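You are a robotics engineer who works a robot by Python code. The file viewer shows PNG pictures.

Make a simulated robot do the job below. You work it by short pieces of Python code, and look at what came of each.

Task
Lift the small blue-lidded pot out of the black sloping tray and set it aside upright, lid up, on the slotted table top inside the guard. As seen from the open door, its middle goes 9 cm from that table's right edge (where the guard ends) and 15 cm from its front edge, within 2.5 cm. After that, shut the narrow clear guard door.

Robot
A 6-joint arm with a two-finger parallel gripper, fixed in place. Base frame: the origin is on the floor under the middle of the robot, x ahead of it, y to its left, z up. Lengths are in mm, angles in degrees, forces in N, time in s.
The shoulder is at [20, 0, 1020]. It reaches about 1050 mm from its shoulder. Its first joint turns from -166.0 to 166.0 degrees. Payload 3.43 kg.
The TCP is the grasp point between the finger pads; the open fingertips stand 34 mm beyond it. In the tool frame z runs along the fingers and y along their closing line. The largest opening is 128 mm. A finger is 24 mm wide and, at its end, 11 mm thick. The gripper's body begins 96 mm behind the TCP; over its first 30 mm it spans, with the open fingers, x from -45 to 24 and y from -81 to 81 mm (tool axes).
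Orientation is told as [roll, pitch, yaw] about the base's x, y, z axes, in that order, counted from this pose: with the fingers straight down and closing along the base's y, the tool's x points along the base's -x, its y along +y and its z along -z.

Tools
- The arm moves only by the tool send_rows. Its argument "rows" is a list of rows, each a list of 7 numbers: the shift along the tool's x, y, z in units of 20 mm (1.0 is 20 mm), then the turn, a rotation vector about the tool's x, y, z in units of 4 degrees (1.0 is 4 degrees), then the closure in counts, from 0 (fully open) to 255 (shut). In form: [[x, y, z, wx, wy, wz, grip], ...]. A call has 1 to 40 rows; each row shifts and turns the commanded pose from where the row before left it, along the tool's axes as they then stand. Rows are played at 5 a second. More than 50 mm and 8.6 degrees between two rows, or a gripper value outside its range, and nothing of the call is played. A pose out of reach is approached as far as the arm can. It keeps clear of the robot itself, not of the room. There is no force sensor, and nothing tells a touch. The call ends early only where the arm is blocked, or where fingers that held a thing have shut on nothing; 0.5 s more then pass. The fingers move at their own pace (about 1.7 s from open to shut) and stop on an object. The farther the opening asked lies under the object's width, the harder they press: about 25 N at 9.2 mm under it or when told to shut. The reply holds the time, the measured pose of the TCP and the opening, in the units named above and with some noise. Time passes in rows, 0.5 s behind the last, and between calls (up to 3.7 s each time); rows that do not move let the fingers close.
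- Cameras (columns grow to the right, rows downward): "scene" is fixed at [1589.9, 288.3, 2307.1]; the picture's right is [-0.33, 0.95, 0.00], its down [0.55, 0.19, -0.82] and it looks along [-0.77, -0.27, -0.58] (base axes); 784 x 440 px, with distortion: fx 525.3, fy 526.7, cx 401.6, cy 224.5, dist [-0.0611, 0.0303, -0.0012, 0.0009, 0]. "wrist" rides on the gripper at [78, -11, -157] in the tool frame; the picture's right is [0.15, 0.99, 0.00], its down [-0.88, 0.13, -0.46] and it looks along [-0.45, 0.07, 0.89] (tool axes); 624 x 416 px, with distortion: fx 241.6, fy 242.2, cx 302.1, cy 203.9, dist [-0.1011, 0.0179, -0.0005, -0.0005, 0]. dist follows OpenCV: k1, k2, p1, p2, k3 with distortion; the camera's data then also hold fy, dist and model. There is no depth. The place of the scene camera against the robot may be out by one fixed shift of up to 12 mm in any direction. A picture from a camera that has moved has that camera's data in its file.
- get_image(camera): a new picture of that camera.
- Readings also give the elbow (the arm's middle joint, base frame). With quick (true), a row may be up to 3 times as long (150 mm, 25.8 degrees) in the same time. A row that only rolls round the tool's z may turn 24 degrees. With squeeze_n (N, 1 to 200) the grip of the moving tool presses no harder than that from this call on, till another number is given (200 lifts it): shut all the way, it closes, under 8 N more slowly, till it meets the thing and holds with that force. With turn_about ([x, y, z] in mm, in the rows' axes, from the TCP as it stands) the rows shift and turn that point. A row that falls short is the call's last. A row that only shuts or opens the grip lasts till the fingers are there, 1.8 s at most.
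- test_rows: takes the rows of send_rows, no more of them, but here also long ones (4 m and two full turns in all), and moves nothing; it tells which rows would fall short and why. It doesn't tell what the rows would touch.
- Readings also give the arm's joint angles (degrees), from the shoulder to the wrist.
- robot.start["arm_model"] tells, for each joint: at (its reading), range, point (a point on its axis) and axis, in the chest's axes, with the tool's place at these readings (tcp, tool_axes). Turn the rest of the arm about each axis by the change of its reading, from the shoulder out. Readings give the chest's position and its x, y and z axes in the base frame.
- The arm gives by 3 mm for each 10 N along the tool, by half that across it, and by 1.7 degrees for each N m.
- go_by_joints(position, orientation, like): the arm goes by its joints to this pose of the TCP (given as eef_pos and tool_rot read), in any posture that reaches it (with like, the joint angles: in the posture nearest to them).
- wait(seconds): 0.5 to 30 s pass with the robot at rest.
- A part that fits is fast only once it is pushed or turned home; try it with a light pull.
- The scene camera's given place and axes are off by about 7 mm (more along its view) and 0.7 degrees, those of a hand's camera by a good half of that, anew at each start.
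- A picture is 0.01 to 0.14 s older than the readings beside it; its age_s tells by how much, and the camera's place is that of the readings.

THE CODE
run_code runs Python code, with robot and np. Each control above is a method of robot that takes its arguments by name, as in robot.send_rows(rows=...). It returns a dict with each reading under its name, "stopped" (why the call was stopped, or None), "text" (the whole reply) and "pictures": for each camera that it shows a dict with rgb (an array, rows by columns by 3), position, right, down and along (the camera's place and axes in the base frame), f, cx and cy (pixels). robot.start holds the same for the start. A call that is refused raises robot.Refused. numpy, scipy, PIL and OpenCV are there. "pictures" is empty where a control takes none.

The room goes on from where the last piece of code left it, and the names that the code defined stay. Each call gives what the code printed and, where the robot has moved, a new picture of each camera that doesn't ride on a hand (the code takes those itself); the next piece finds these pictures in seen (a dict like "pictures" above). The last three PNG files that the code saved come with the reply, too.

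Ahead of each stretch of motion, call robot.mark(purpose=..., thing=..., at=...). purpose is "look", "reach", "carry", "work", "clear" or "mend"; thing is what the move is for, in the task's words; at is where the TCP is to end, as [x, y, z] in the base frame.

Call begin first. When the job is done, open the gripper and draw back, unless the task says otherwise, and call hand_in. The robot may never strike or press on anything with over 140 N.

Request:
begin()

```text
The code runs in /workdir/runs/start0.
t: 0.0
eef_pos: [310.3, -121.1, 1281.6]
tool_rot: [0.0, 0.0, 0.0]
finger_gap: 128.0
joint angles: [22.7, -15.8, 0.0, 94.2, 0.0, 101.6, -22.7]
elbow: [-43.6, 28.3, 1414.1]
chest position: [0.0, 1.2, 1018.1]
chest axes: [[1.0, 0.0, -0.0001], [0.0, 1.0, 0.0], [0.0001, 0.0, 1.0]]
at 0 s; pictures: scene
```

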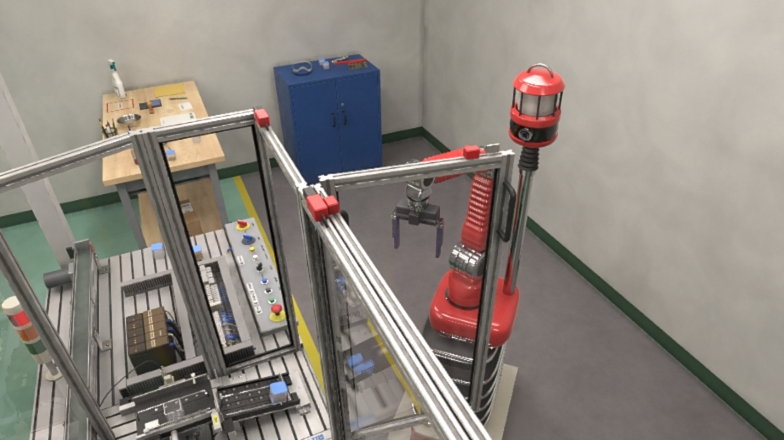

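```python
from PIL import Image
import json
print({k:v for k,v in robot.start.items() if k!='pictures'})
r=robot.get_image(camera='wrist')
p=r['pictures']['wrist']
print({k:v for k,v in p.items() if k!='rgb'})
W0=p
Image.fromarray(p['rgb']).resize((1248,832),Image.LANCZOS).save('w0.png')
s=robot.get_image(camera='scene')['pictures']['scene']
S0=s
print({k:v for k,v in s.items() if k!='rgb'})
Image.fromarray(s['rgb']).resize((1568,880),Image.LANCZOS).save('s0.png')
```

```text
{'stopped': None, 'text': 't: 0.0\neef_pos: [310.3, -121.1, 1281.6]\ntool_rot: [0.0, 0.0, 0.0]\nfinger_gap: 128.0\njoint angles: [22.7, -15.8, 0.0, 94.2, 0.0, 101.6, -22.7]\nelbow: [-43.6, 28.3, 1414.1]\nchest position: [0.0, 1.2, 1018.1]\nchest axes: [[1.0, 0.0, -0.0001], [0.0, 1.0, 0.0], [0.0001, 0.0, 1.0]]', 't': 0.0, 'eef_pos': [310.3, -121.1, 1281.6], 'tool_rot': [0.0, 0.0, 0.0], 'finger_gap': 128.0, 'joint angles': [22.7, -15.8, 0.0, 94.2, 0.0, 101.6, -22.7], 'elbow': [-43.6, 28.3, 1414.1], 'chest position': [0.0, 1.2, 1018.1], 'chest axes': [[1.0, 0.0, -0.0001], [0.0, 1.0, 0.0], [0.0001, 0.0, 1.0]], 'arm_model': {'at': [22.66, -15.77, 0.0, 94.15, 0.0, 101.62, -22.66], 'range': [[-164.0, 164.0], [-84.0, 118.0], [0.0, 0.0], [2.0, 147.0], [-164.0, 164.0], [-115.0, 115.0], [-172.0, 172.0]], 'point': [[19.9, 0.0, -173.5], [19.9, 0.0, 1.5], [-10.1, 12.5, 116.5], [-44.5, 26.8, 395.8], [64.2, -18.5, 460.9], [311.1, -121.6, 515.9], [311.1, -121.6, 445.9]], 'axis': [[0.0001, 0.0, -1.0], [0.3852, 0.9228, 0.0001], [0.0, 0.0, 0.0], [0.3852, 0.9228, 0.0001], [0.9039, -0.3773, 0.2015], [0.3852, 0.9228, 0.0], [0.0001, 0.0, -1.0]], 'slides': [False, False, False, False, False, False, False], 'tcp': [311.1, -121.6, 264.9], 'tool_axes': [[-1.0, 0.0, -0.0001], [0.0, 1.0, 0.0], [0.0001, 0.0, -1.0]]}}
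{'position': array([ 232.9, -133.8, 1440. ]), 'right': array([-0.1467,  0.9892,  0.0016]), 'down': array([0.8806, 0.1299, 0.4557]), 'along': array([ 0.4506,  0.0682, -0.8902]), 'f': 241.6, 'cx': 302.1, 'cy': 203.9, 'fy': 242.2, 'dist': array([-0.1011,  0.0179, -0.0005, -0.0005,  0.    ]), 'model': 'radial', 'age_s': 0.031}
{'position': array([1589.9,  288.3, 2307.1]), 'right': array([-0.3252,  0.9456,  0.    ]), 'down': array([ 0.5466,  0.188 , -0.816 ]), 'along': array([-0.7716, -0.2654, -0.578 ]), 'f': 525.3, 'cx': 401.6, 'cy': 224.5, 'fy': 526.7, 'dist': array([-0.0611,  0.0303, -0.0012,  0.0009,  0.    ]), 'model': 'radial', 'age_s': 0.063}
at 0 s; pictures: w0.png, s0.png
```

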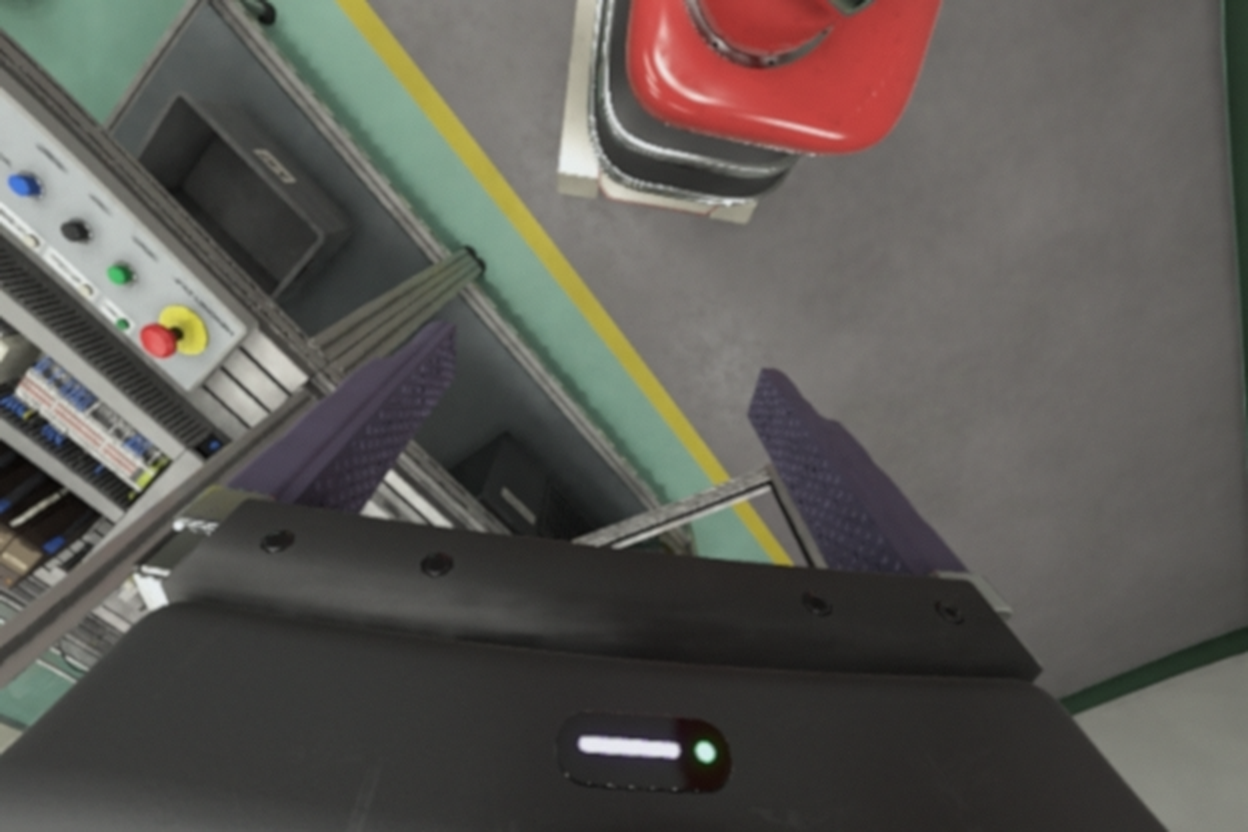

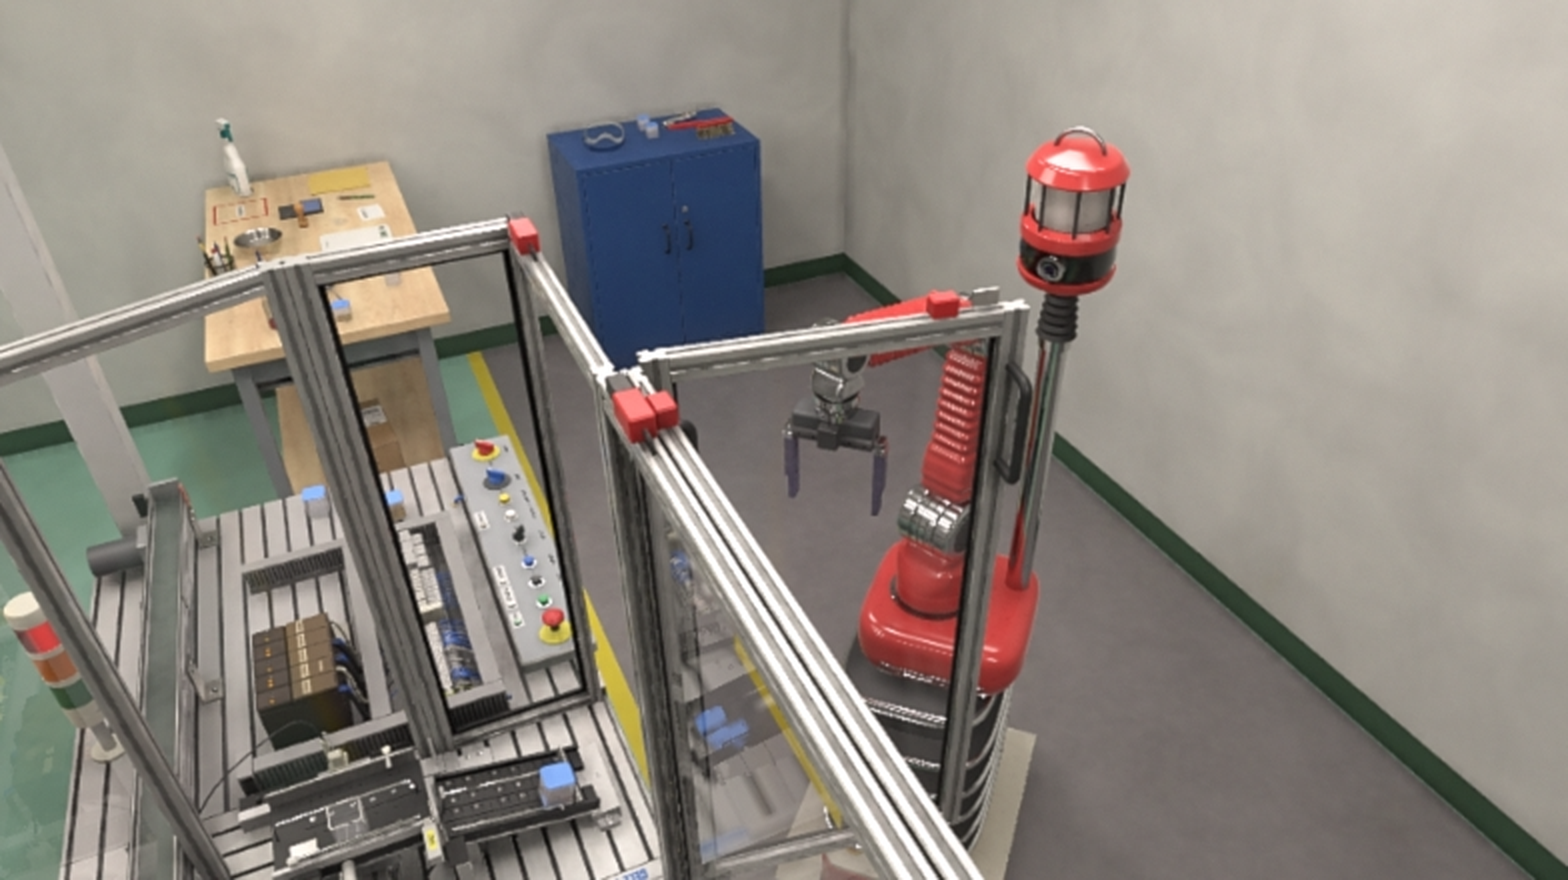

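```python
import cv2
from scipy.spatial.transform import Rotation as Rot
def grab(cam,n=6):
    ps=[robot.get_image(camera=cam)['pictures'][cam] for _ in range(n)]
    p=dict(ps[-1]); p['rgb']=np.mean([q['rgb'].astype(float) for q in ps],0).round().astype(np.uint8)
    for k in ['position','right','down','along']:
        p[k]=np.mean([q[k] for q in ps],0)
    return p
def K(p): return np.array([[p['f'],0,p['cx']],[0,p['fy'],p['cy']],[0,0,1]])
def RC(p): return np.array([p['right'],p['down'],p['along']])
def ray(p,u,v):
    n=cv2.undistortPointsIter(np.array([[[u,v]]],float),K(p),np.array(p['dist'],float),None,None,(3,100,1e-9))[0,0]
    d=RC(p).T@np.array([n[0],n[1],1]); return d/np.linalg.norm(d)
def onz(p,u,v,z):
    d=ray(p,u,v); o=np.array(p['position']); return o+d*(z-o[2])/d[2]
def proj(p,X):
    X=np.atleast_2d(np.array(X,float)); c=(X-p['position'])@RC(p).T
    uv,_=cv2.projectPoints(c,np.zeros(3),np.zeros(3),K(p),np.array(p['dist'],float)); return uv[:,0]
def tri(obs):
    A=np.zeros((3,3));b=np.zeros(3)
    for p,u,v in obs:
        d=ray(p,u,v);M=np.eye(3)-np.outer(d,d);A+=M;b+=M@p['position']
    X=np.linalg.solve(A,b)
    return X,[float(np.linalg.norm(np.cross(X-p['position'],ray(p,u,v)))) for p,u,v in obs]
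from PIL import ImageDraw
def crop(p,box,s,name,grid=20,pts=None,gain=1.0):
    a=p['rgb']
    if gain!=1.0: a=(255*(a/255.)**(1/gain)).astype(np.uint8)
    im=Image.fromarray(a).crop(box).resize((int((box[2]-box[0])*s),int((box[3]-box[1])*s)),Image.BICUBIC)
    d=ImageDraw.Draw(im)
    for u in range(-(-box[0]//grid)*grid,box[2],grid):
        x=(u+.5-box[0])*s; d.line([(x,0),(x,8)],fill='yellow'); d.text((x+2,8),str(u),fill='yellow')
    for v in range(-(-box[1]//grid)*grid,box[3],grid):
        y=(v+.5-box[1])*s; d.line([(0,y),(8,y)],fill='yellow'); d.text((10,y-4),str(v),fill='yellow')
    if pts is not None:
        for u,v in pts:
            x=(u+.5-box[0])*s;y=(v+.5-box[1])*s; d.ellipse([x-2,y-2,x+2,y+2],fill='magenta')
    im.save(name)
np.set_printoptions(precision=1,suppress=True)
S0=grab('scene',8); W0=grab('wrist',6)
print(robot.get_image(camera='scene')['text'])
crop(S0,(180,300,380,440),7,'a.png')
crop(S0,(230,90,550,290),4.5,'b.png')
crop(S0,(300,280,540,440),6,'c.png')
```

```text
taken
at 0 s; pictures: a.png, b.png, c.png
```

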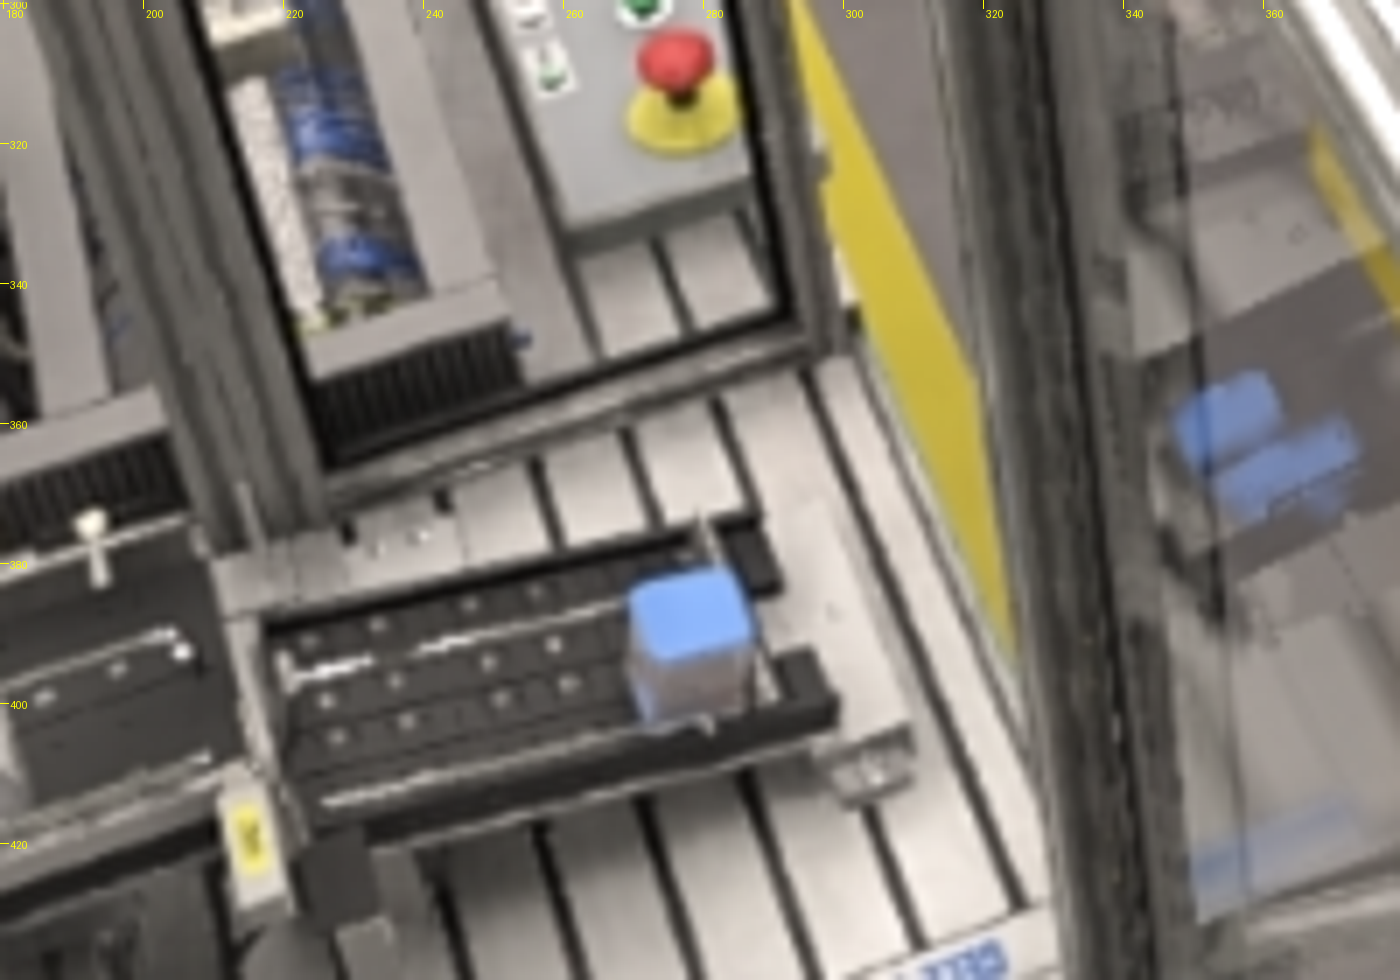

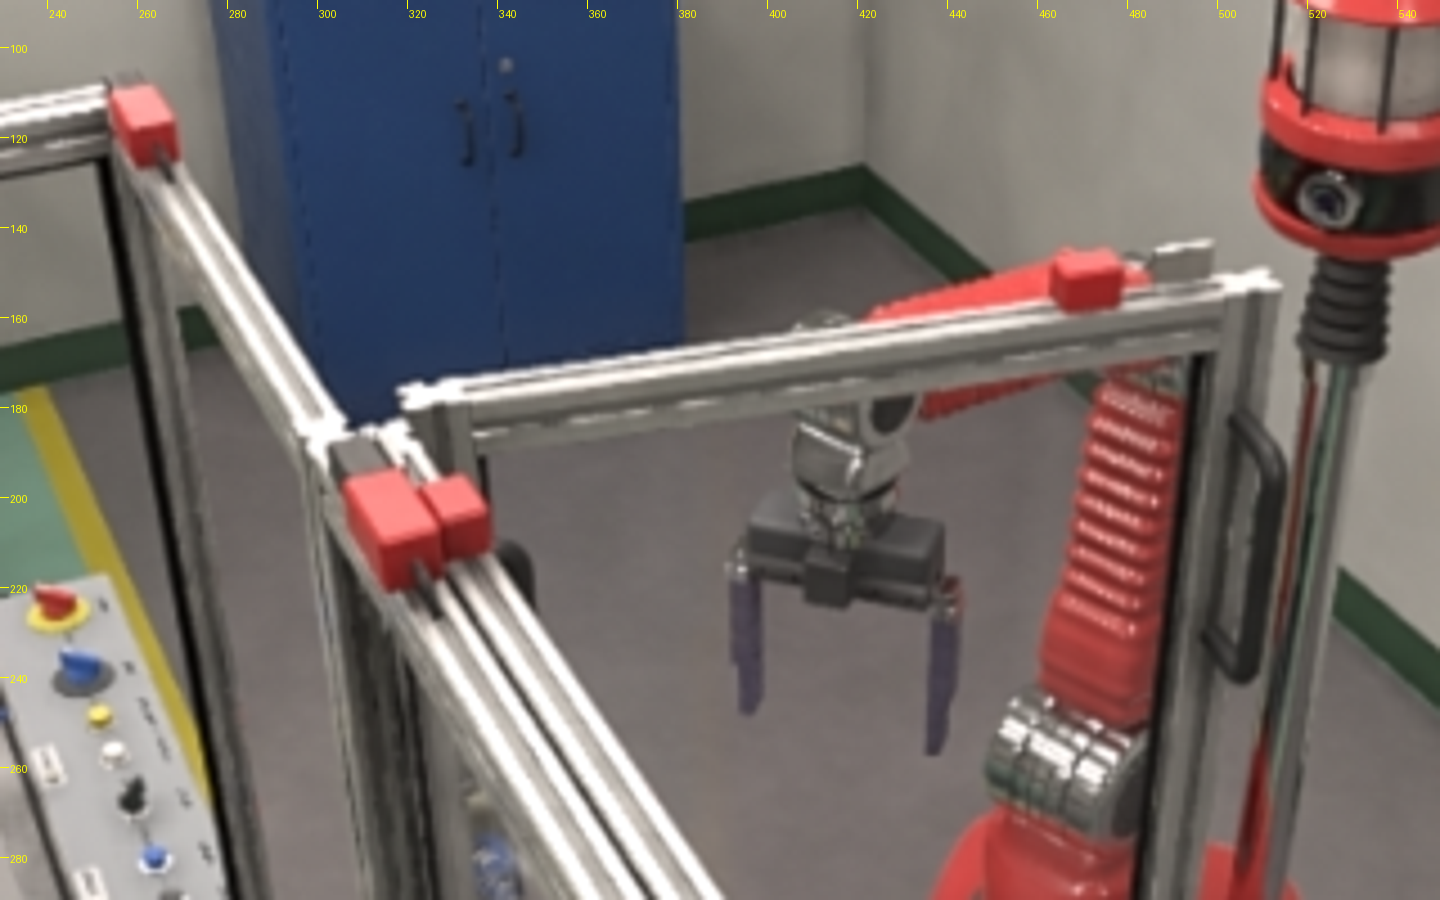

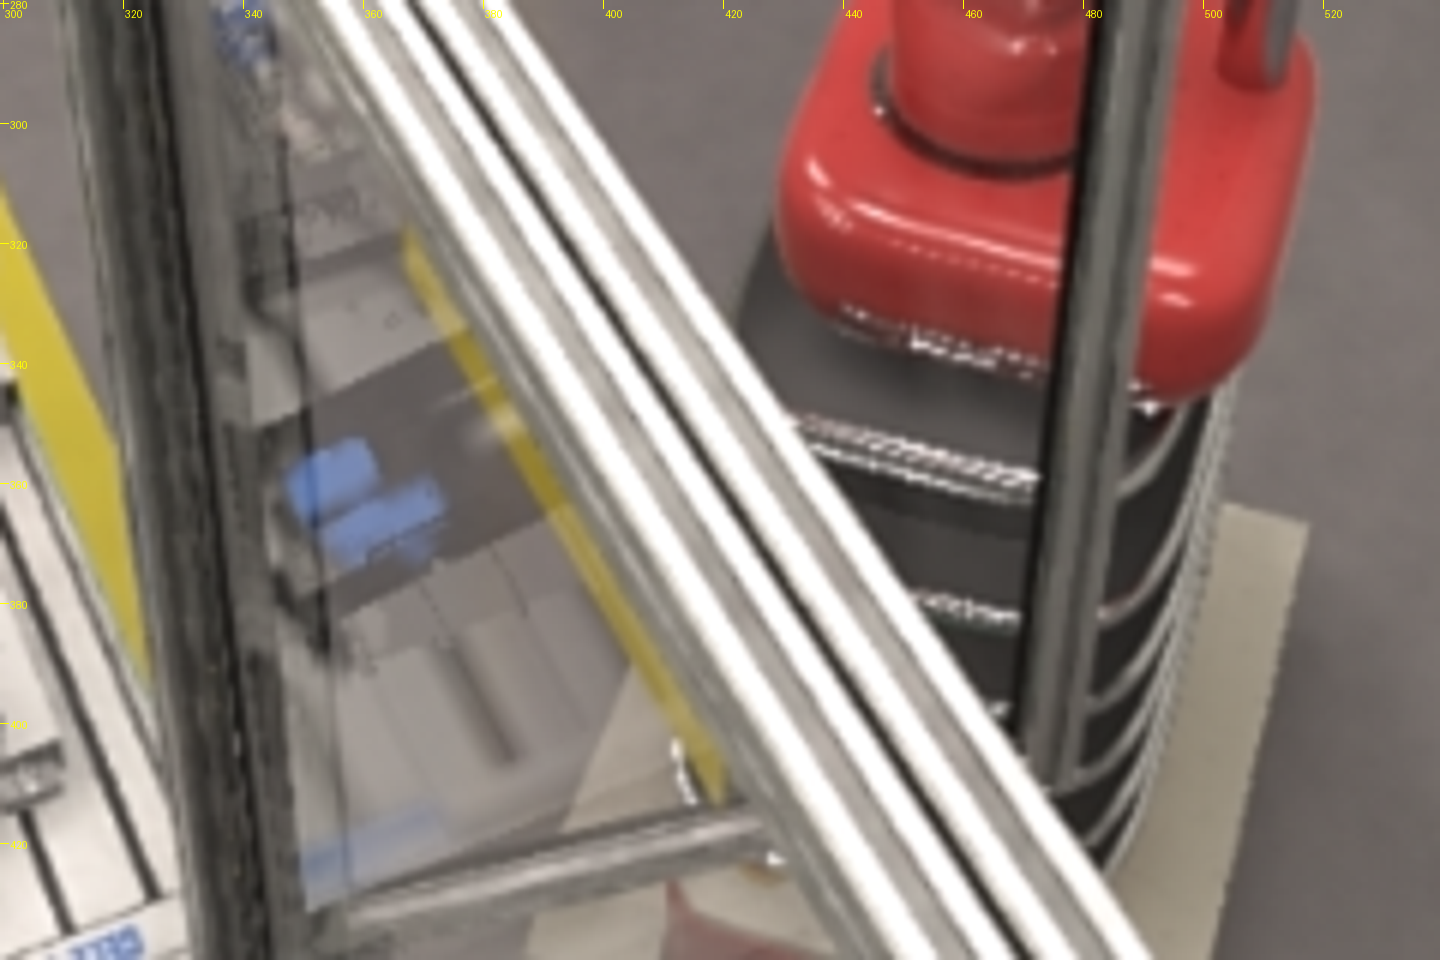

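```python
crop(W0,(0,100,260,340),5,'a.png',gain=1.3)
crop(W0,(260,200,440,300),7,'b.png',gain=1.3)
print(tri([(W0,78.8,169.8),(S0,276,307.5)]))
print(tri([(W0,59.3,136.8),(S0,271.5,300)]))
print(tri([(W0,10.8,91.8),(S0,263.5,279.7)]))
print(proj(S0,[[310.3,-121.1-69,1281.6-34],[310.3,-121.1+69,1281.6-34]]))
```

```text
(array([ 452.7, -581.2,  983.4]), [2.6548039546004016, 2.654803954600468])
(array([ 395.4, -638.9,  951.8]), [3.4801949183762235, 3.4801949183763594])
(array([ 311.8, -720.5,  955.9]), [0.36488900500827454, 0.36488900500843924])
[[390.6 247.4]
 [430.9 256. ]]
at 0 s; pictures: a.png, b.png
```

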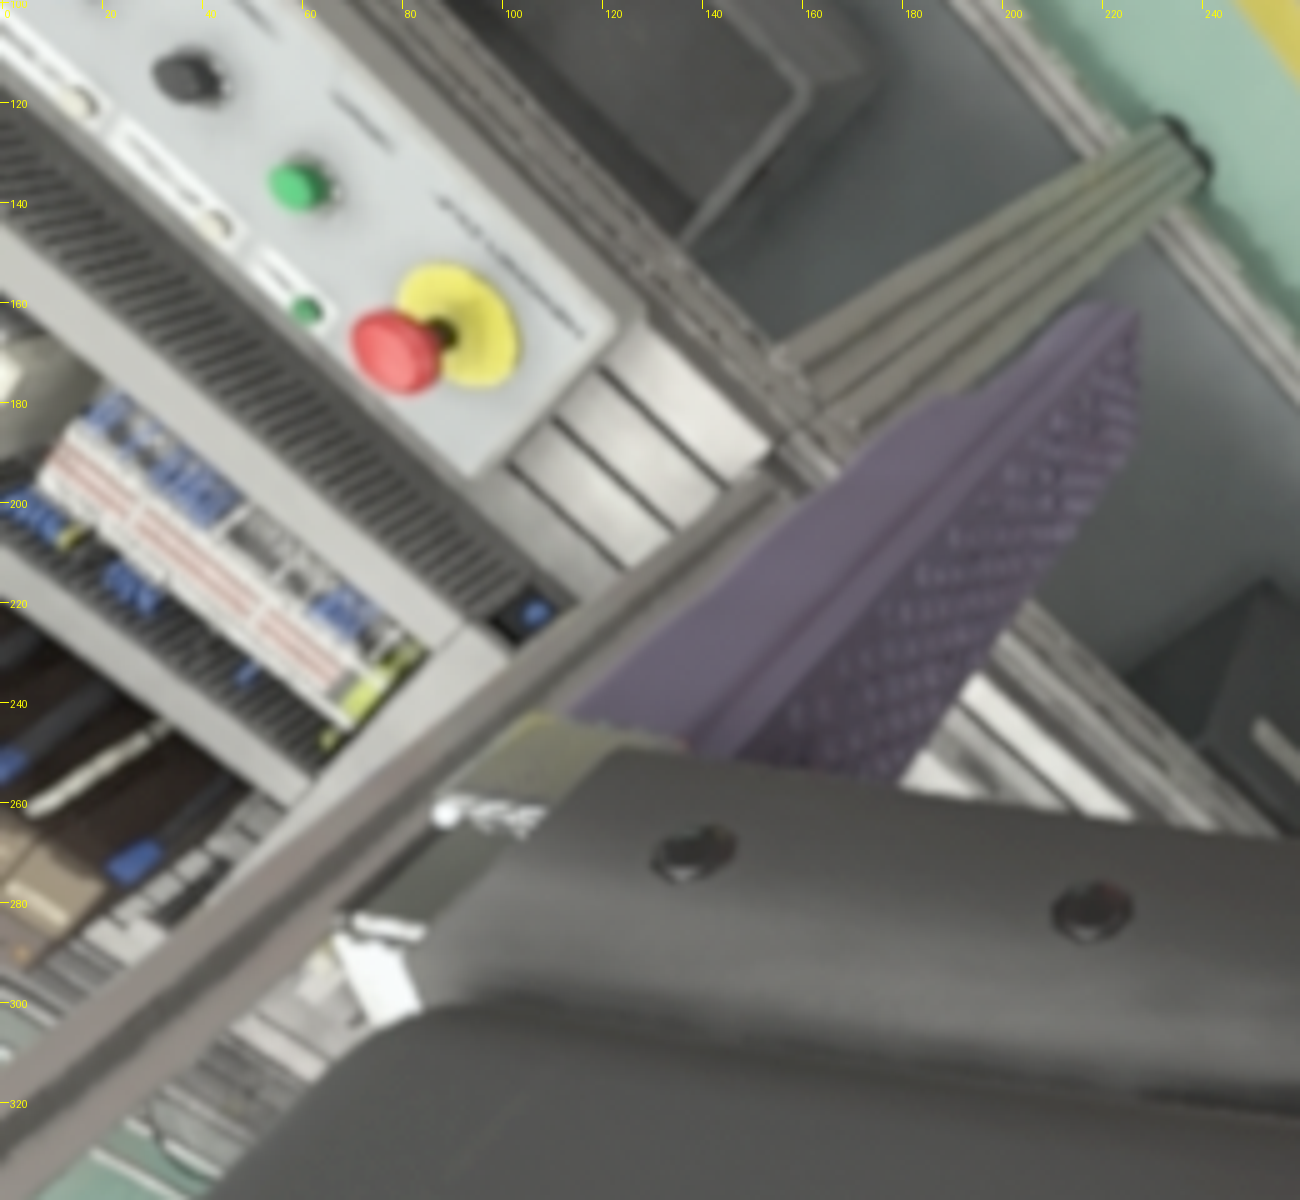

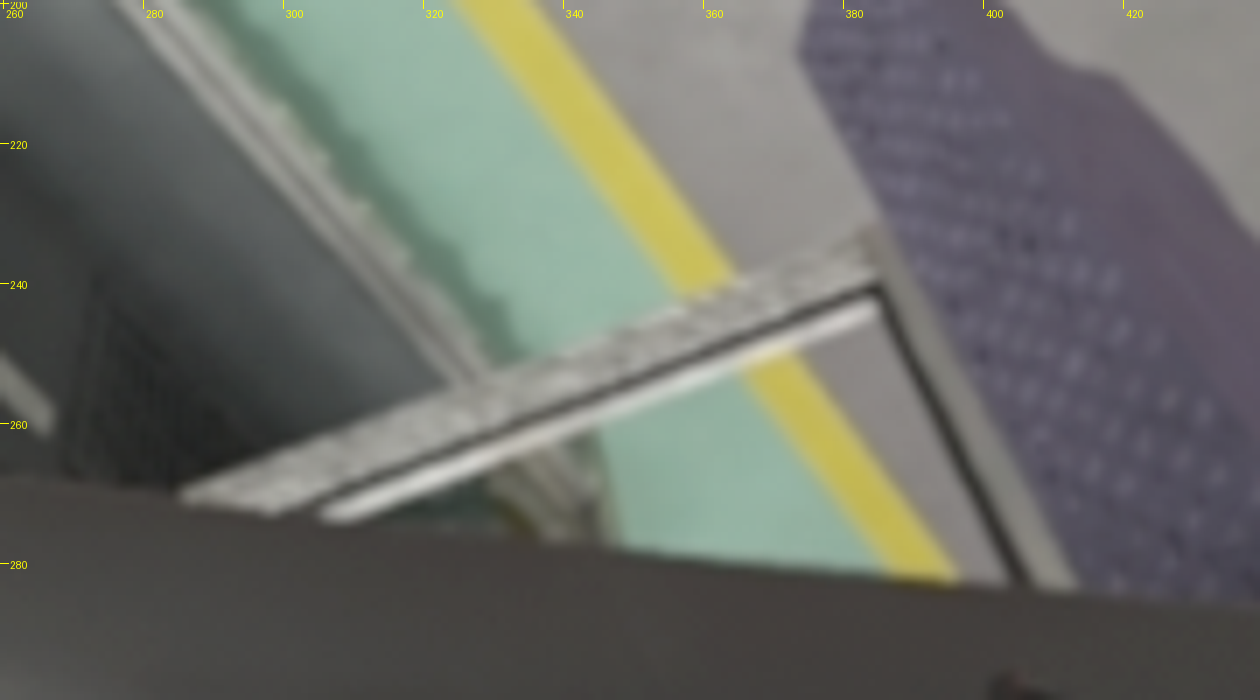

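```python
print('panel corner',tri([(W0,93.5,195),(S0,260.5,332)]))
print('estop base',tri([(W0,91,164.5),(S0,277,316)]))
print('blue thing',tri([(W0,106.5,222),(S0,253.5,348)]))
print('door inner corner',tri([(W0,385,241),(S0,469.5,406)]))
for z in (880,900,920):
    print('z',z)
    for n,(u,v) in dict(front1=(302,350),front2=(327,410),slotA0=(294,352),slotA1=(325,429),slotB0=(281.5,356),slotB1=(311,434),slotC0=(268.5,360.5),slotC1=(296,438),slotD0=(255.5,365),slotD1=(279.5,439),slotE0=(242,369.5),slotE1=(262.5,439),post=(299,350)).items():
        print(n,onz(S0,u,v,z))
    for n,(u,v) in dict(f1=(127,163),f2=(153.5,188),f3=(195,234),f4=(226,263),s1=(119,173),s1b=(144,197.5),s2=(110,183),s2b=(134.5,206),s3=(101,192.5),s3b=(124,213)).items():
        print(' w',n,onz(W0,u,v,z))
print('yellow',onz(W0,168,0,0),onz(W0,387,281,0),onz(S0,235,176,0),onz(S0,325,395,0))
```

```text
panel corner (array([ 538. , -603.5,  936.4]), [4.018079731116509, 4.018079731116513])
estop base (array([ 454.6, -583.7,  943.2]), [4.107654142515083, 4.107654142514994])
blue thing (array([ 612.3, -585.5,  938.3]), [3.54456221490563, 3.5445622149054192])
door inner corner (array([580.3, 156.4, 906.6]), [8.010024327262082, 8.01002432726218])
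z 880
front1 [ 523.2 -450.9  880. ]
front2 [ 718. -261.  880.]
slotA0 [ 540.8 -473.3  880. ]
slotA1 [ 781.7 -237.6  880. ]
slotB0 [ 571.6 -506.   880. ]
slotB1 [ 811.4 -270.3  880. ]
slotC0 [ 604.5 -538.7  880. ]
slotC1 [ 838.7 -306.9  880. ]
slotD0 [ 636.9 -570.9  880. ]
slotD1 [ 858.5 -352.2  880. ]
slotE0 [ 669.4 -604.2  880. ]
slotE1 [ 875.8 -400.7  880. ]
post [ 526.7 -461.   880. ]
 w f1 [ 466.6 -544.4  880. ]
 w f2 [ 527.1 -481.7  880. ]
 w f3 [ 655.7 -377.9  880. ]
 w f4 [ 748.5 -289.4  880. ]
 w s1 [ 497.1 -571.7  880. ]
 w s1b [ 559.3 -512.6  880. ]
 w s2 [ 529.5 -603.5  880. ]
 w s2b [ 590.  -544.8  880. ]
 w s3 [ 562.1 -637.1  880. ]
 w s3b [ 617.8 -581.   880. ]
z 900
front1 [ 538.1 -440.6  900. ]
front2 [ 730.2 -253.3  900. ]
slotA0 [ 555.5 -462.6  900. ]
slotA1 [ 793.  -230.2  900. ]
slotB0 [ 585.8 -494.9  900. ]
slotB1 [ 822.3 -262.5  900. ]
slotC0 [ 618.3 -527.1  900. ]
slotC1 [ 849.3 -298.6  900. ]
slotD0 [ 650.2 -558.9  900. ]
slotD1 [ 868.7 -343.3  900. ]
slotE0 [ 682.3 -591.7  900. ]
slotE1 [ 885.8 -391.   900. ]
post [ 541.6 -450.5  900. ]
 w f1 [ 458.3 -529.7  900. ]
 w f2 [ 516.6 -469.2  900. ]
 w f3 [ 640.6 -369.2  900. ]
 w f4 [ 730.1 -283.9  900. ]
 w s1 [ 487.6 -556.   900. ]
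 w s1b [ 547.6 -499.   900. ]
 w s2 [ 518.9 -586.8  900. ]
 w s2b [ 577.3 -530.1  900. ]
 w s3 [ 550.3 -619.1  900. ]
 w s3b [ 604. -565.  900.]
z 920
front1 [ 553.1 -430.2  920. ]
front2 [ 742.4 -245.6  920. ]
slotA0 [ 570.2 -452.   920. ]
slotA1 [ 804.3 -222.9  920. ]
slotB0 [ 600.1 -483.7  920. ]
slotB1 [ 833.2 -254.6  920. ]
slotC0 [ 632.1 -515.5  920. ]
slotC1 [ 859.8 -290.2  920. ]
slotD0 [ 663.6 -546.8  920. ]
slotD1 [ 879.  -334.3  920. ]
slotE0 [ 695.2 -579.2  920. ]
slotE1 [ 895.8 -381.3  920. ]
post [ 556.5 -440.   920. ]
 w f1 [ 449.9 -515.   920. ]
 w f2 [ 506.1 -456.8  920. ]
 w f3 [ 625.5 -360.5  920. ]
 w f4 [ 711.7 -278.3  920. ]
 w s1 [ 478.2 -540.4  920. ]
 w s1b [ 536.  -485.5  920. ]
 w s2 [ 508.3 -570.   920. ]
 w s2b [ 564.5 -515.4  920. ]
 w s3 [ 538.5 -601.1  920. ]
 w s3b [ 590.3 -549.   920. ]
yellow [ -72.8 -856.     0. ] [1564.   773.1    0. ] [-1708.4 -2397.      0. ] [ 100.4 -649.2    0. ]
at 0 s; pictures: none, as the robot has not moved
```

```python
TH=np.radians(44.5)
EA=np.array([np.cos(TH),np.sin(TH),0]); EI=np.array([np.sin(TH),-np.cos(TH),0]); EZ=np.array([0,0,1.])
# machine coords m=(i,a,z): i inward, a to the left as seen from the door (right-handed)
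RM=np.array([EI,EA,EZ]).T
def toM(X): return np.array(X,float)@RM
def toB(m): return np.array(m,float)@RM.T
def onplane(p,u,v,ax,val):
    d=toM(ray(p,u,v));o=toM(p['position']); return o+d*(val-o[ax])/d[ax]
print('cam',toM(S0['position']),'tcp',toM([310.3,-121.1,1281.6]),'shoulder',toM([20,0,1020]))
for n,(u,v) in dict(postR=(299,350),postR2=(295,351),sidepost=(226,374),sidepost2=(209,378),front1=(302,350),front2=(327,410),label=(328,429),label2=(300,439),trayfoot=(309,404),trayfoot2=(297,372),trayfoot3=(300,414)).items():
    print(n,onplane(S0,u,v,2,900))
for i in (690,700,720):
    print(i,'topR',onplane(S0,260,106,0,i),'topL',onplane(S0,305,182,0,i))
for z in (930,950,970,990):
    print(z,'lid',[onplane(S0,u,v,2,z) for u,v in [(269,384),(283,380.5),(287,390),(272.5,393.5)]])
for z in (1600,1650,1700,1750):
    print(z,'door top',onplane(S0,318,176,2,z),onplane(S0,514,153,2,z),'topR',onplane(S0,260,106,2,z),'topL',onplane(S0,305,182,2,z),'side',onplane(S0,152,130,2,z))
for z in (900,920,940):
    print(z,'door bottom',onplane(W0,305,271.5,2,z),onplane(W0,385,241,2,z),onplane(S0,356,429,2,z),onplane(S0,422,413,2,z))
```

```text
cam [ 908.7 1336.1 2307.1] tcp [ 303.9  136.4 1281.6] shoulder [  14.    14.3 1020. ]
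postR [700.9  70.6 900. ]
postR2 [714.9  69.  900. ]
sidepost [953.1  68.2 900. ]
sidepost2 [1007.9   61.2  900. ]
front1 [691.4  75.  900. ]
front2 [692.5 343.3 900. ]
label [711.8 408.1 900. ]
label2 [798.4 404.7 900. ]
trayfoot [736.7 298.3 900. ]
trayfoot2 [734.8 160.3 900. ]
trayfoot3 [773.1 321.6 900. ]
690 topR [ 690.    30.9 1778.8] topL [ 690.   421.7 1761.4]
700 topR [ 700.    90.6 1803. ] topL [ 700.   463.5 1786.4]
720 topR [ 720.   209.9 1851.3] topL [ 720.   547.1 1836.3]
930 lid [array([833.8, 193.8, 930. ]), array([789.3, 199.3, 930. ]), array([787.7, 240.8, 930. ]), array([832.9, 234.5, 930. ])]
950 lid [array([834.9, 210.4, 950. ]), array([791. , 215.8, 950. ]), array([789.5, 256.7, 950. ]), array([834. , 250.5, 950. ])]
970 lid [array([836., 227., 970.]), array([792.8, 232.4, 970. ]), array([791.2, 272.6, 970. ]), array([835.1, 266.5, 970. ])]
990 lid [array([837.1, 243.6, 990. ]), array([794.5, 248.9, 990. ]), array([793. , 288.5, 990. ]), array([836.2, 282.5, 990. ])]
1600 door top [ 584.5  136.  1600. ] [  31.9  253.5 1600. ] topR [ 616.  -410.9 1600. ] topL [ 625.3  151.2 1600. ] side [ 972.2 -373.7 1600. ]
1650 door top [ 607.4  220.9 1650. ] [  93.9  330.  1650. ] topR [ 636.7 -287.4 1650. ] topL [ 645.3  235.  1650. ] side [ 967.7 -252.8 1650. ]
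1700 door top [ 630.3  305.7 1700. ] [ 155.9  406.6 1700. ] topR [ 657.4 -163.9 1700. ] topL [ 665.4  318.8 1700. ] side [ 963.2 -131.9 1700. ]
1750 door top [ 653.3  390.6 1750. ] [ 217.9  483.1 1750. ] topR [ 678.1  -40.3 1750. ] topL [ 685.4  402.6 1750. ] side [ 958.7  -11.  1750. ]
900 door bottom [545.7 482.5 900. ] [303.  524.9 900. ] [635.4 444.  900. ] [430.1 479.5 900. ]
920 door bottom [535.1 467.3 920. ] [301.3 508.1 920. ] [639.2 456.6 920. ] [436.9 491.7 920. ]
940 door bottom [524.5 452.1 940. ] [299.7 491.4 940. ] [643.1 469.3 940. ] [443.7 503.8 940. ]
at 0 s; pictures: none, as the robot has not moved
```

```python
from scipy.optimize import least_squares
from scipy.spatial.transform import Slerp
from scipy.interpolate import CubicSpline, PchipInterpolator
AM=robot.start['arm_model']; CH=np.array(robot.start['chest position'])
R0=np.diag([-1.,1,-1])
def rpy2R(rpy): return Rot.from_euler('xyz',rpy,degrees=True).as_matrix()@R0
def R2rpy(R): return Rot.from_matrix(R@R0.T).as_euler('xyz',degrees=True)
def fk(q):
    R=np.eye(3);t=np.zeros(3);pts=[]
    for j in range(7):
        p=np.array(AM['point'][j]);a=np.array(AM['axis'][j]); pts.append(R@p+t+CH)
        if np.linalg.norm(a)<.5: continue
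        Rj=Rot.from_rotvec(a/np.linalg.norm(a)*np.radians(q[j]-AM['at'][j])).as_matrix()
        t=t+R@(p-Rj@p);R=R@Rj
    return R@np.array(AM['tcp'])+t+CH,R@np.array(AM['tool_axes']).T,pts
IDX=[0,1,3,4,5,6]
def ik(P,R,q0):
    def f(x):
        q=np.zeros(7);q[IDX]=x;p,r,_=fk(q)
        return np.r_[p-P,300*Rot.from_matrix(r@R.T).as_rotvec()]
    lo=np.array(AM['range'])[IDX,0];hi=np.array(AM['range'])[IDX,1]
    s=least_squares(f,np.clip(np.array(q0,float)[IDX],lo+.01,hi-.01),bounds=(lo,hi))
    q=np.zeros(7);q[IDX]=s.x;return q,np.linalg.norm(s.fun)
AZ0=np.degrees(np.arctan2(EI[1],EI[0]))
def ori(az,tilt,roll=0):
    # az: heading from the inward axis (left positive); tilt: from straight down
    return Rot.from_euler('z',AZ0+az,degrees=True).as_matrix()@Rot.from_euler('y',-tilt,degrees=True).as_matrix()@R0@Rot.from_euler('z',roll,degrees=True).as_matrix()
def path(wps,step=35,rstep=6.5,nmin=3,ease=True):
    # wps: rows of (i,a,z,az,tilt,roll,grip); a smooth curve through them
    w=np.array(wps,float)
    d=np.maximum(np.linalg.norm(np.diff(w[:,:3],axis=0),axis=1)/step,np.linalg.norm(np.diff(w[:,3:6],axis=0),axis=1)/rstep)
    s=np.r_[0,np.cumsum(np.maximum(d,1e-3))]; f=PchipInterpolator(s,w)
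    n=max(nmin,int(np.ceil(s[-1]))+2)
    v=np.ones(n)
    if ease and n>=4: v[0]=v[-1]=.35; v[1]=v[-2]=.75
    return f(np.cumsum(v)/v.sum()*s[-1])
def mkrows(ps,P,R):
    rows=[]
    for x in ps:
        P2=toB(x[:3]);R2=ori(*x[3:6])
        rows.append([*map(float,R.T@(P2-P)/20),*map(float,np.degrees(Rot.from_matrix(R.T@R2).as_rotvec())/4),float(np.clip(round(x[6]),0,255))])
        P,R=P2,R2
    return rows,P,R
ST=dict(P=np.array(robot.start['eef_pos']),R=rpy2R(robot.start['tool_rot']),q=np.array(robot.start['joint angles']))
ST['w']=np.r_[toM(ST['P']),-AZ0,0,0,0]
def check(ps,every=1):
    q=ST['q']
    for k,x in enumerate(ps):
        q,e=ik(toB(x[:3]),ori(*x[3:6]),q); pts=fk(q)[2]
        if k%every==0 or k==len(ps)-1: print(k,x,'q',q[IDX],'e%.1f'%e,'elb',toM(pts[3]),'wr',toM(pts[5]))
    print(robot.test_rows(rows=mkrows(ps,ST['P'],ST['R'])[0][:40])['text'])
def go(ps,**kw):
    rows,P,R=mkrows(ps,ST['P'],ST['R'])
    r=robot.send_rows(rows=rows,**kw)
    ST.update(P=P,R=R,q=np.array(r['joint angles']),w=np.array(ps[-1]))
    print(r['text']); print('stopped',r['stopped'],'M',toM(r['eef_pos']),'err',toM(r['eef_pos']-P),'rot err',np.degrees(toM(Rot.from_matrix(rpy2R(r['tool_rot'])@R.T).as_rotvec())))
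    return r
print(ST['w'])
ps=path([ST['w'],[680,245,1120,0,40,0,60]])
check(ps)
# handle of the door
for u,v in [(505,182),(513,194),(506,240),(498,231)]:
    print([onplane(S0,u,v,1,a) for a in (545,585)])
```

```text
[ 303.9  136.4 1281.6   45.5    0.     0.     0. ]
0 [ 313.8  139.3 1277.3   44.3    1.1    0.     1.6] q [ 23.3 -15.2  94.6   0.4  99.7 -22.1] e0.0 elb [ -48.1  -10.  1414.5] wr [ 310.5  136.1 1528.3]
1 [ 335.2  145.5 1268.1   41.7    3.3    0.     5. ] q [ 24.3 -13.8  94.8   1.2  95.9 -20.3] e0.0 elb [ -39.5   -5.5 1416. ] wr [ 324.3  135.8 1518.7]
2 [ 363.7  153.7 1255.9   38.3    6.4    0.     9.5] q [ 25.2 -12.   95.1   2.   90.8 -17.9] e0.0 elb [ -27.6   -0.1 1417.7] wr [ 341.9  136.5 1505.3]
3 [ 392.2  161.9 1243.6   34.8    9.4    0.    14.1] q [ 25.8 -10.1  95.4   2.4  85.6 -15.1] e0.0 elb [ -15.3    4.8 1418.9] wr [ 358.6  138.6 1491.3]
4 [ 420.7  170.2 1231.4   31.4   12.4    0.    18.6] q [ 26.1  -8.1  95.7   2.6  80.3 -12.2] e0.0 elb [  -2.4    9.5 1419.7] wr [ 374.6  142.1 1476.5]
5 [ 449.2  178.4 1219.2   27.9   15.5    0.    23.2] q [26.2 -6.  95.9  2.4 74.9 -8.9] e0.0 elb [  11.2   14.3 1420. ] wr [ 390.1  147.1 1461.1]
6 [ 477.7  186.6 1206.9   24.5   18.5    0.    27.7] q [26.  -3.9 96.   1.7 69.5 -5.3] e0.0 elb [  25.5   19.3 1419.8] wr [ 405.3  153.7 1445. ]
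7 [ 506.2  194.8 1194.7   21.    21.5    0.    32.3] q [25.7 -1.5 95.9  0.5 64.1 -1.3] e0.0 elb [  40.7   24.9 1418.9] wr [ 420.3  161.8 1428.2]
8 [ 534.7  203.1 1182.4   17.6   24.5    0.    36.8] q [25.2  1.  95.7 -1.3 58.9  3.2] e0.0 elb [  56.9   31.2 1417.3] wr [ 435.3  171.6 1410.8]
9 [ 563.2  211.3 1170.2   14.1   27.6    0.    41.4] q [24.5  3.7 95.1 -3.9 53.9  8.4] e0.0 elb [  74.3   38.4 1414.6] wr [ 450.5  182.9 1392.7]
10 [ 591.7  219.5 1158.    10.7   30.6    0.    45.9] q [23.7  6.6 94.3 -7.4 49.2 14.4] e0.0 elb [  92.8   46.8 1410.7] wr [ 466.1  195.8 1374. ]
11 [ 620.2  227.7 1145.7    7.2   33.6    0.    50.5] q [ 22.9   9.9  93.  -12.   45.1  21.4] e0.0 elb [ 112.6   56.3 1405.3] wr [ 482.3  210.2 1354.7]
12 [ 648.7  236.  1133.5    3.8   36.7    0.    55. ] q [ 22.   13.4  91.3 -17.6  41.7  29.4] e0.0 elb [ 133.5   67.2 1397.9] wr [ 499.1  226.  1334.8]
13 [ 670.   242.1 1124.3    1.2   38.9    0.    58.4] q [ 21.4  16.2  89.6 -22.6  39.7  36. ] e0.0 elb [ 149.9   76.3 1390.9] wr [ 512.3  238.8 1319.5]
14 [ 680.  245. 1120.    0.   40.    0.   60.] q [ 21.   17.6  88.8 -25.   39.   39.2] e0.0 elb [ 157.7   80.7 1387.2] wr [ 518.7  245.  1312.3]
every row is in reach
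[array([ 281.8,  545. , 1723. ]), array([ 313.5,  585. , 1752.6])]
[array([ 255.1,  545. , 1685.2]), array([ 288.2,  585. , 1716.7])]
[array([ 256.3,  545. , 1557.2]), array([ 289.3,  585. , 1595.1])]
[array([ 283.5,  545. , 1592.1]), array([ 315.1,  585. , 1628.3])]
at 0 s; pictures: scene
```

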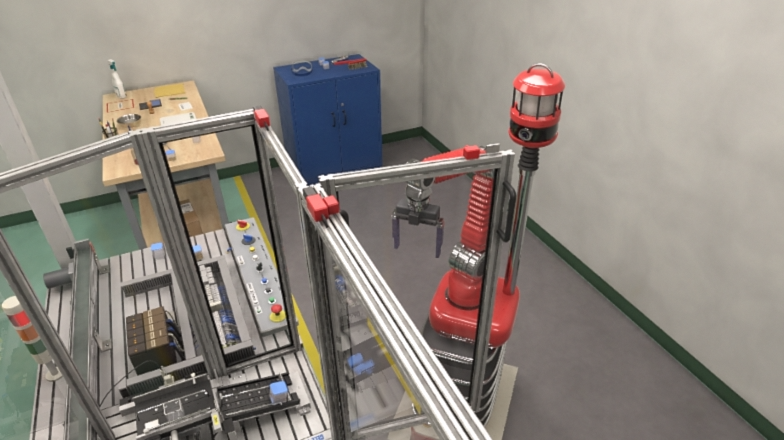

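```python
robot.mark(purpose='reach',thing='small blue-lidded pot',at=[float(v) for v in toB([813,250,970])])
ps=path([ST['w'],[684,250,1125,0,40,0,80]])
r=go(ps)
W1=grab('wrist',6); S1=grab('scene',6)
crop(W1,(0,0,624,416),2.2,'a.png',grid=40,gain=1.2)
```

```text
t: 4.1
eef_pos: [658.0, -310.0, 1125.5]
tool_rot: [0.1, -40.0, -45.6]
finger_gap: 88.0
joint angles: [20.5, 18.2, 0.0, 87.0, -24.7, 40.2, 39.1]
elbow: [174.2, -55.9, 1385.6]
joints allow a turn about the tool's z of: [130.0, -210.0]
chest position: [0.2, 1.2, 1018.1]
chest axes: [[1.0, 0.0, -0.0003], [0.0, 1.0, 0.0], [0.0003, 0.0, 1.0]]
stopped None M [ 682.3  252.  1125.5] err [-1.7  2.   0.5] rot err [ 0.1 -0.  -0. ]
at 4 s; pictures: scene, a.png
```

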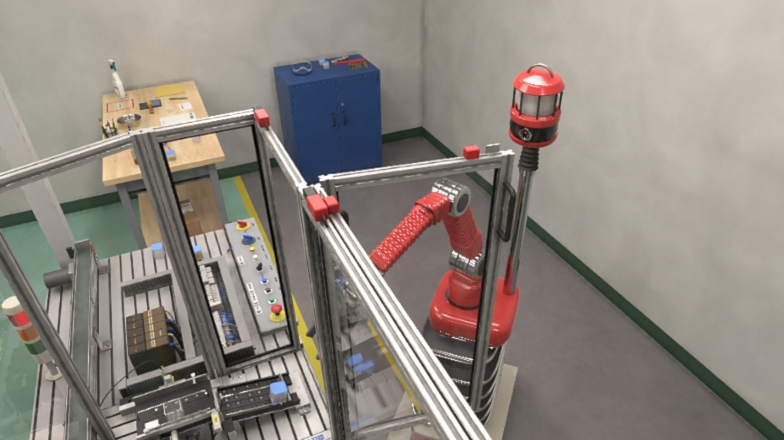

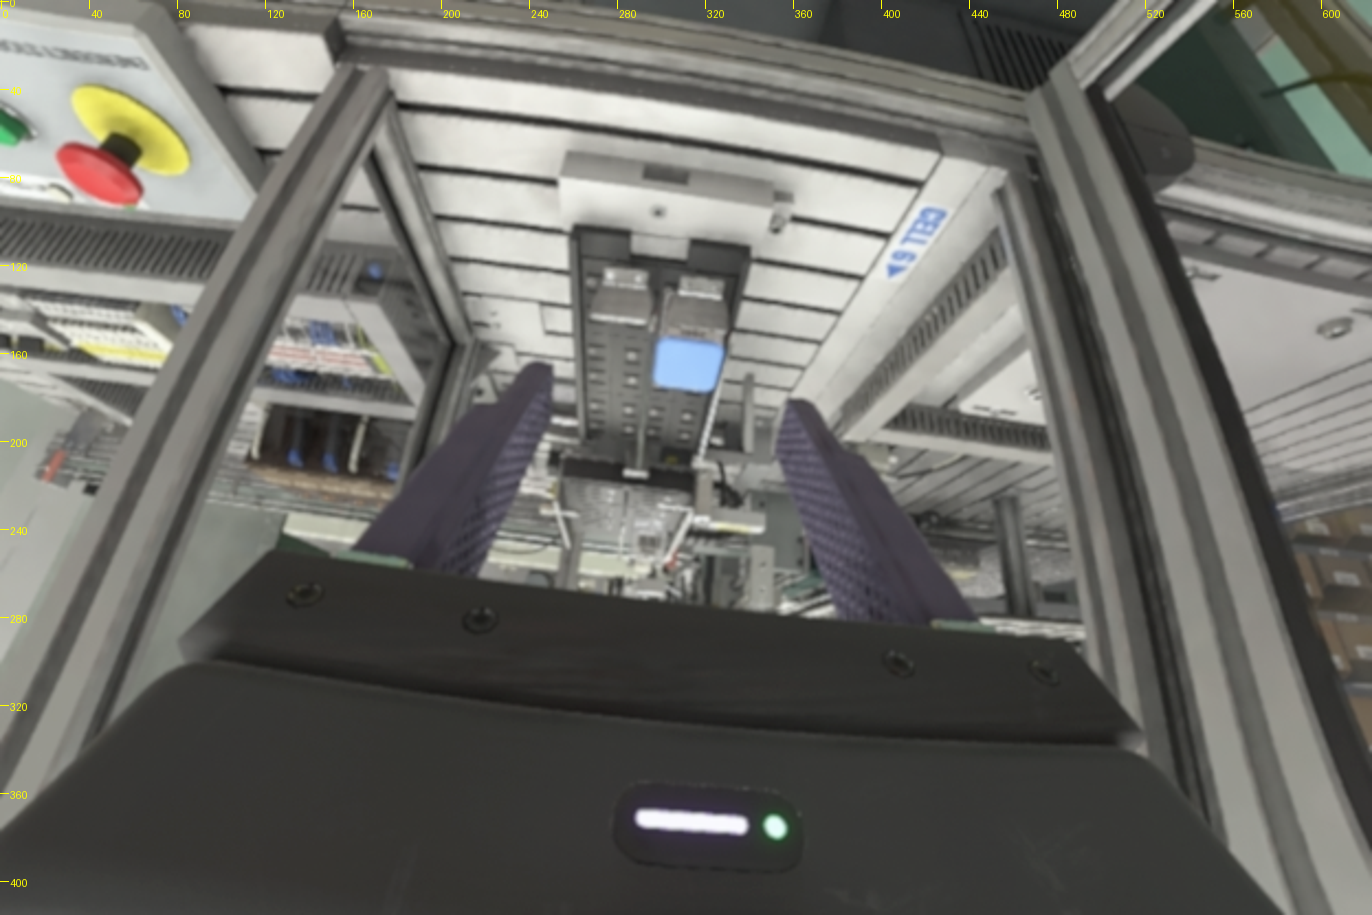

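```python
crop(W1,(240,60,380,220),8,'a.png',grid=10,gain=1.2)
crop(W1,(120,0,280,190),6.5,'b.png',grid=10,gain=1.0)
crop(S1,(245,360,315,420),18,'c.png',grid=5,gain=1.2)
print(toM(W1['position']))
X,e=tri([(W1,312.3,165),(S1,278,387)]);print(toM(X),e)
X,e=tri([(W1,45,79),(S1,276,307.5),(W0,78.8,169.8)]);print(toM(X),e)
```

```text
[ 523.4  240.9 1197.8]
[ 817.8  275.  1007.1] [4.367282838093169, 4.367282838093196]
[736.  -81.6 983.2] [7.881692626265699, 4.9703758948426024, 5.3857888780838765]
at 4 s; pictures: a.png, b.png, c.png
```

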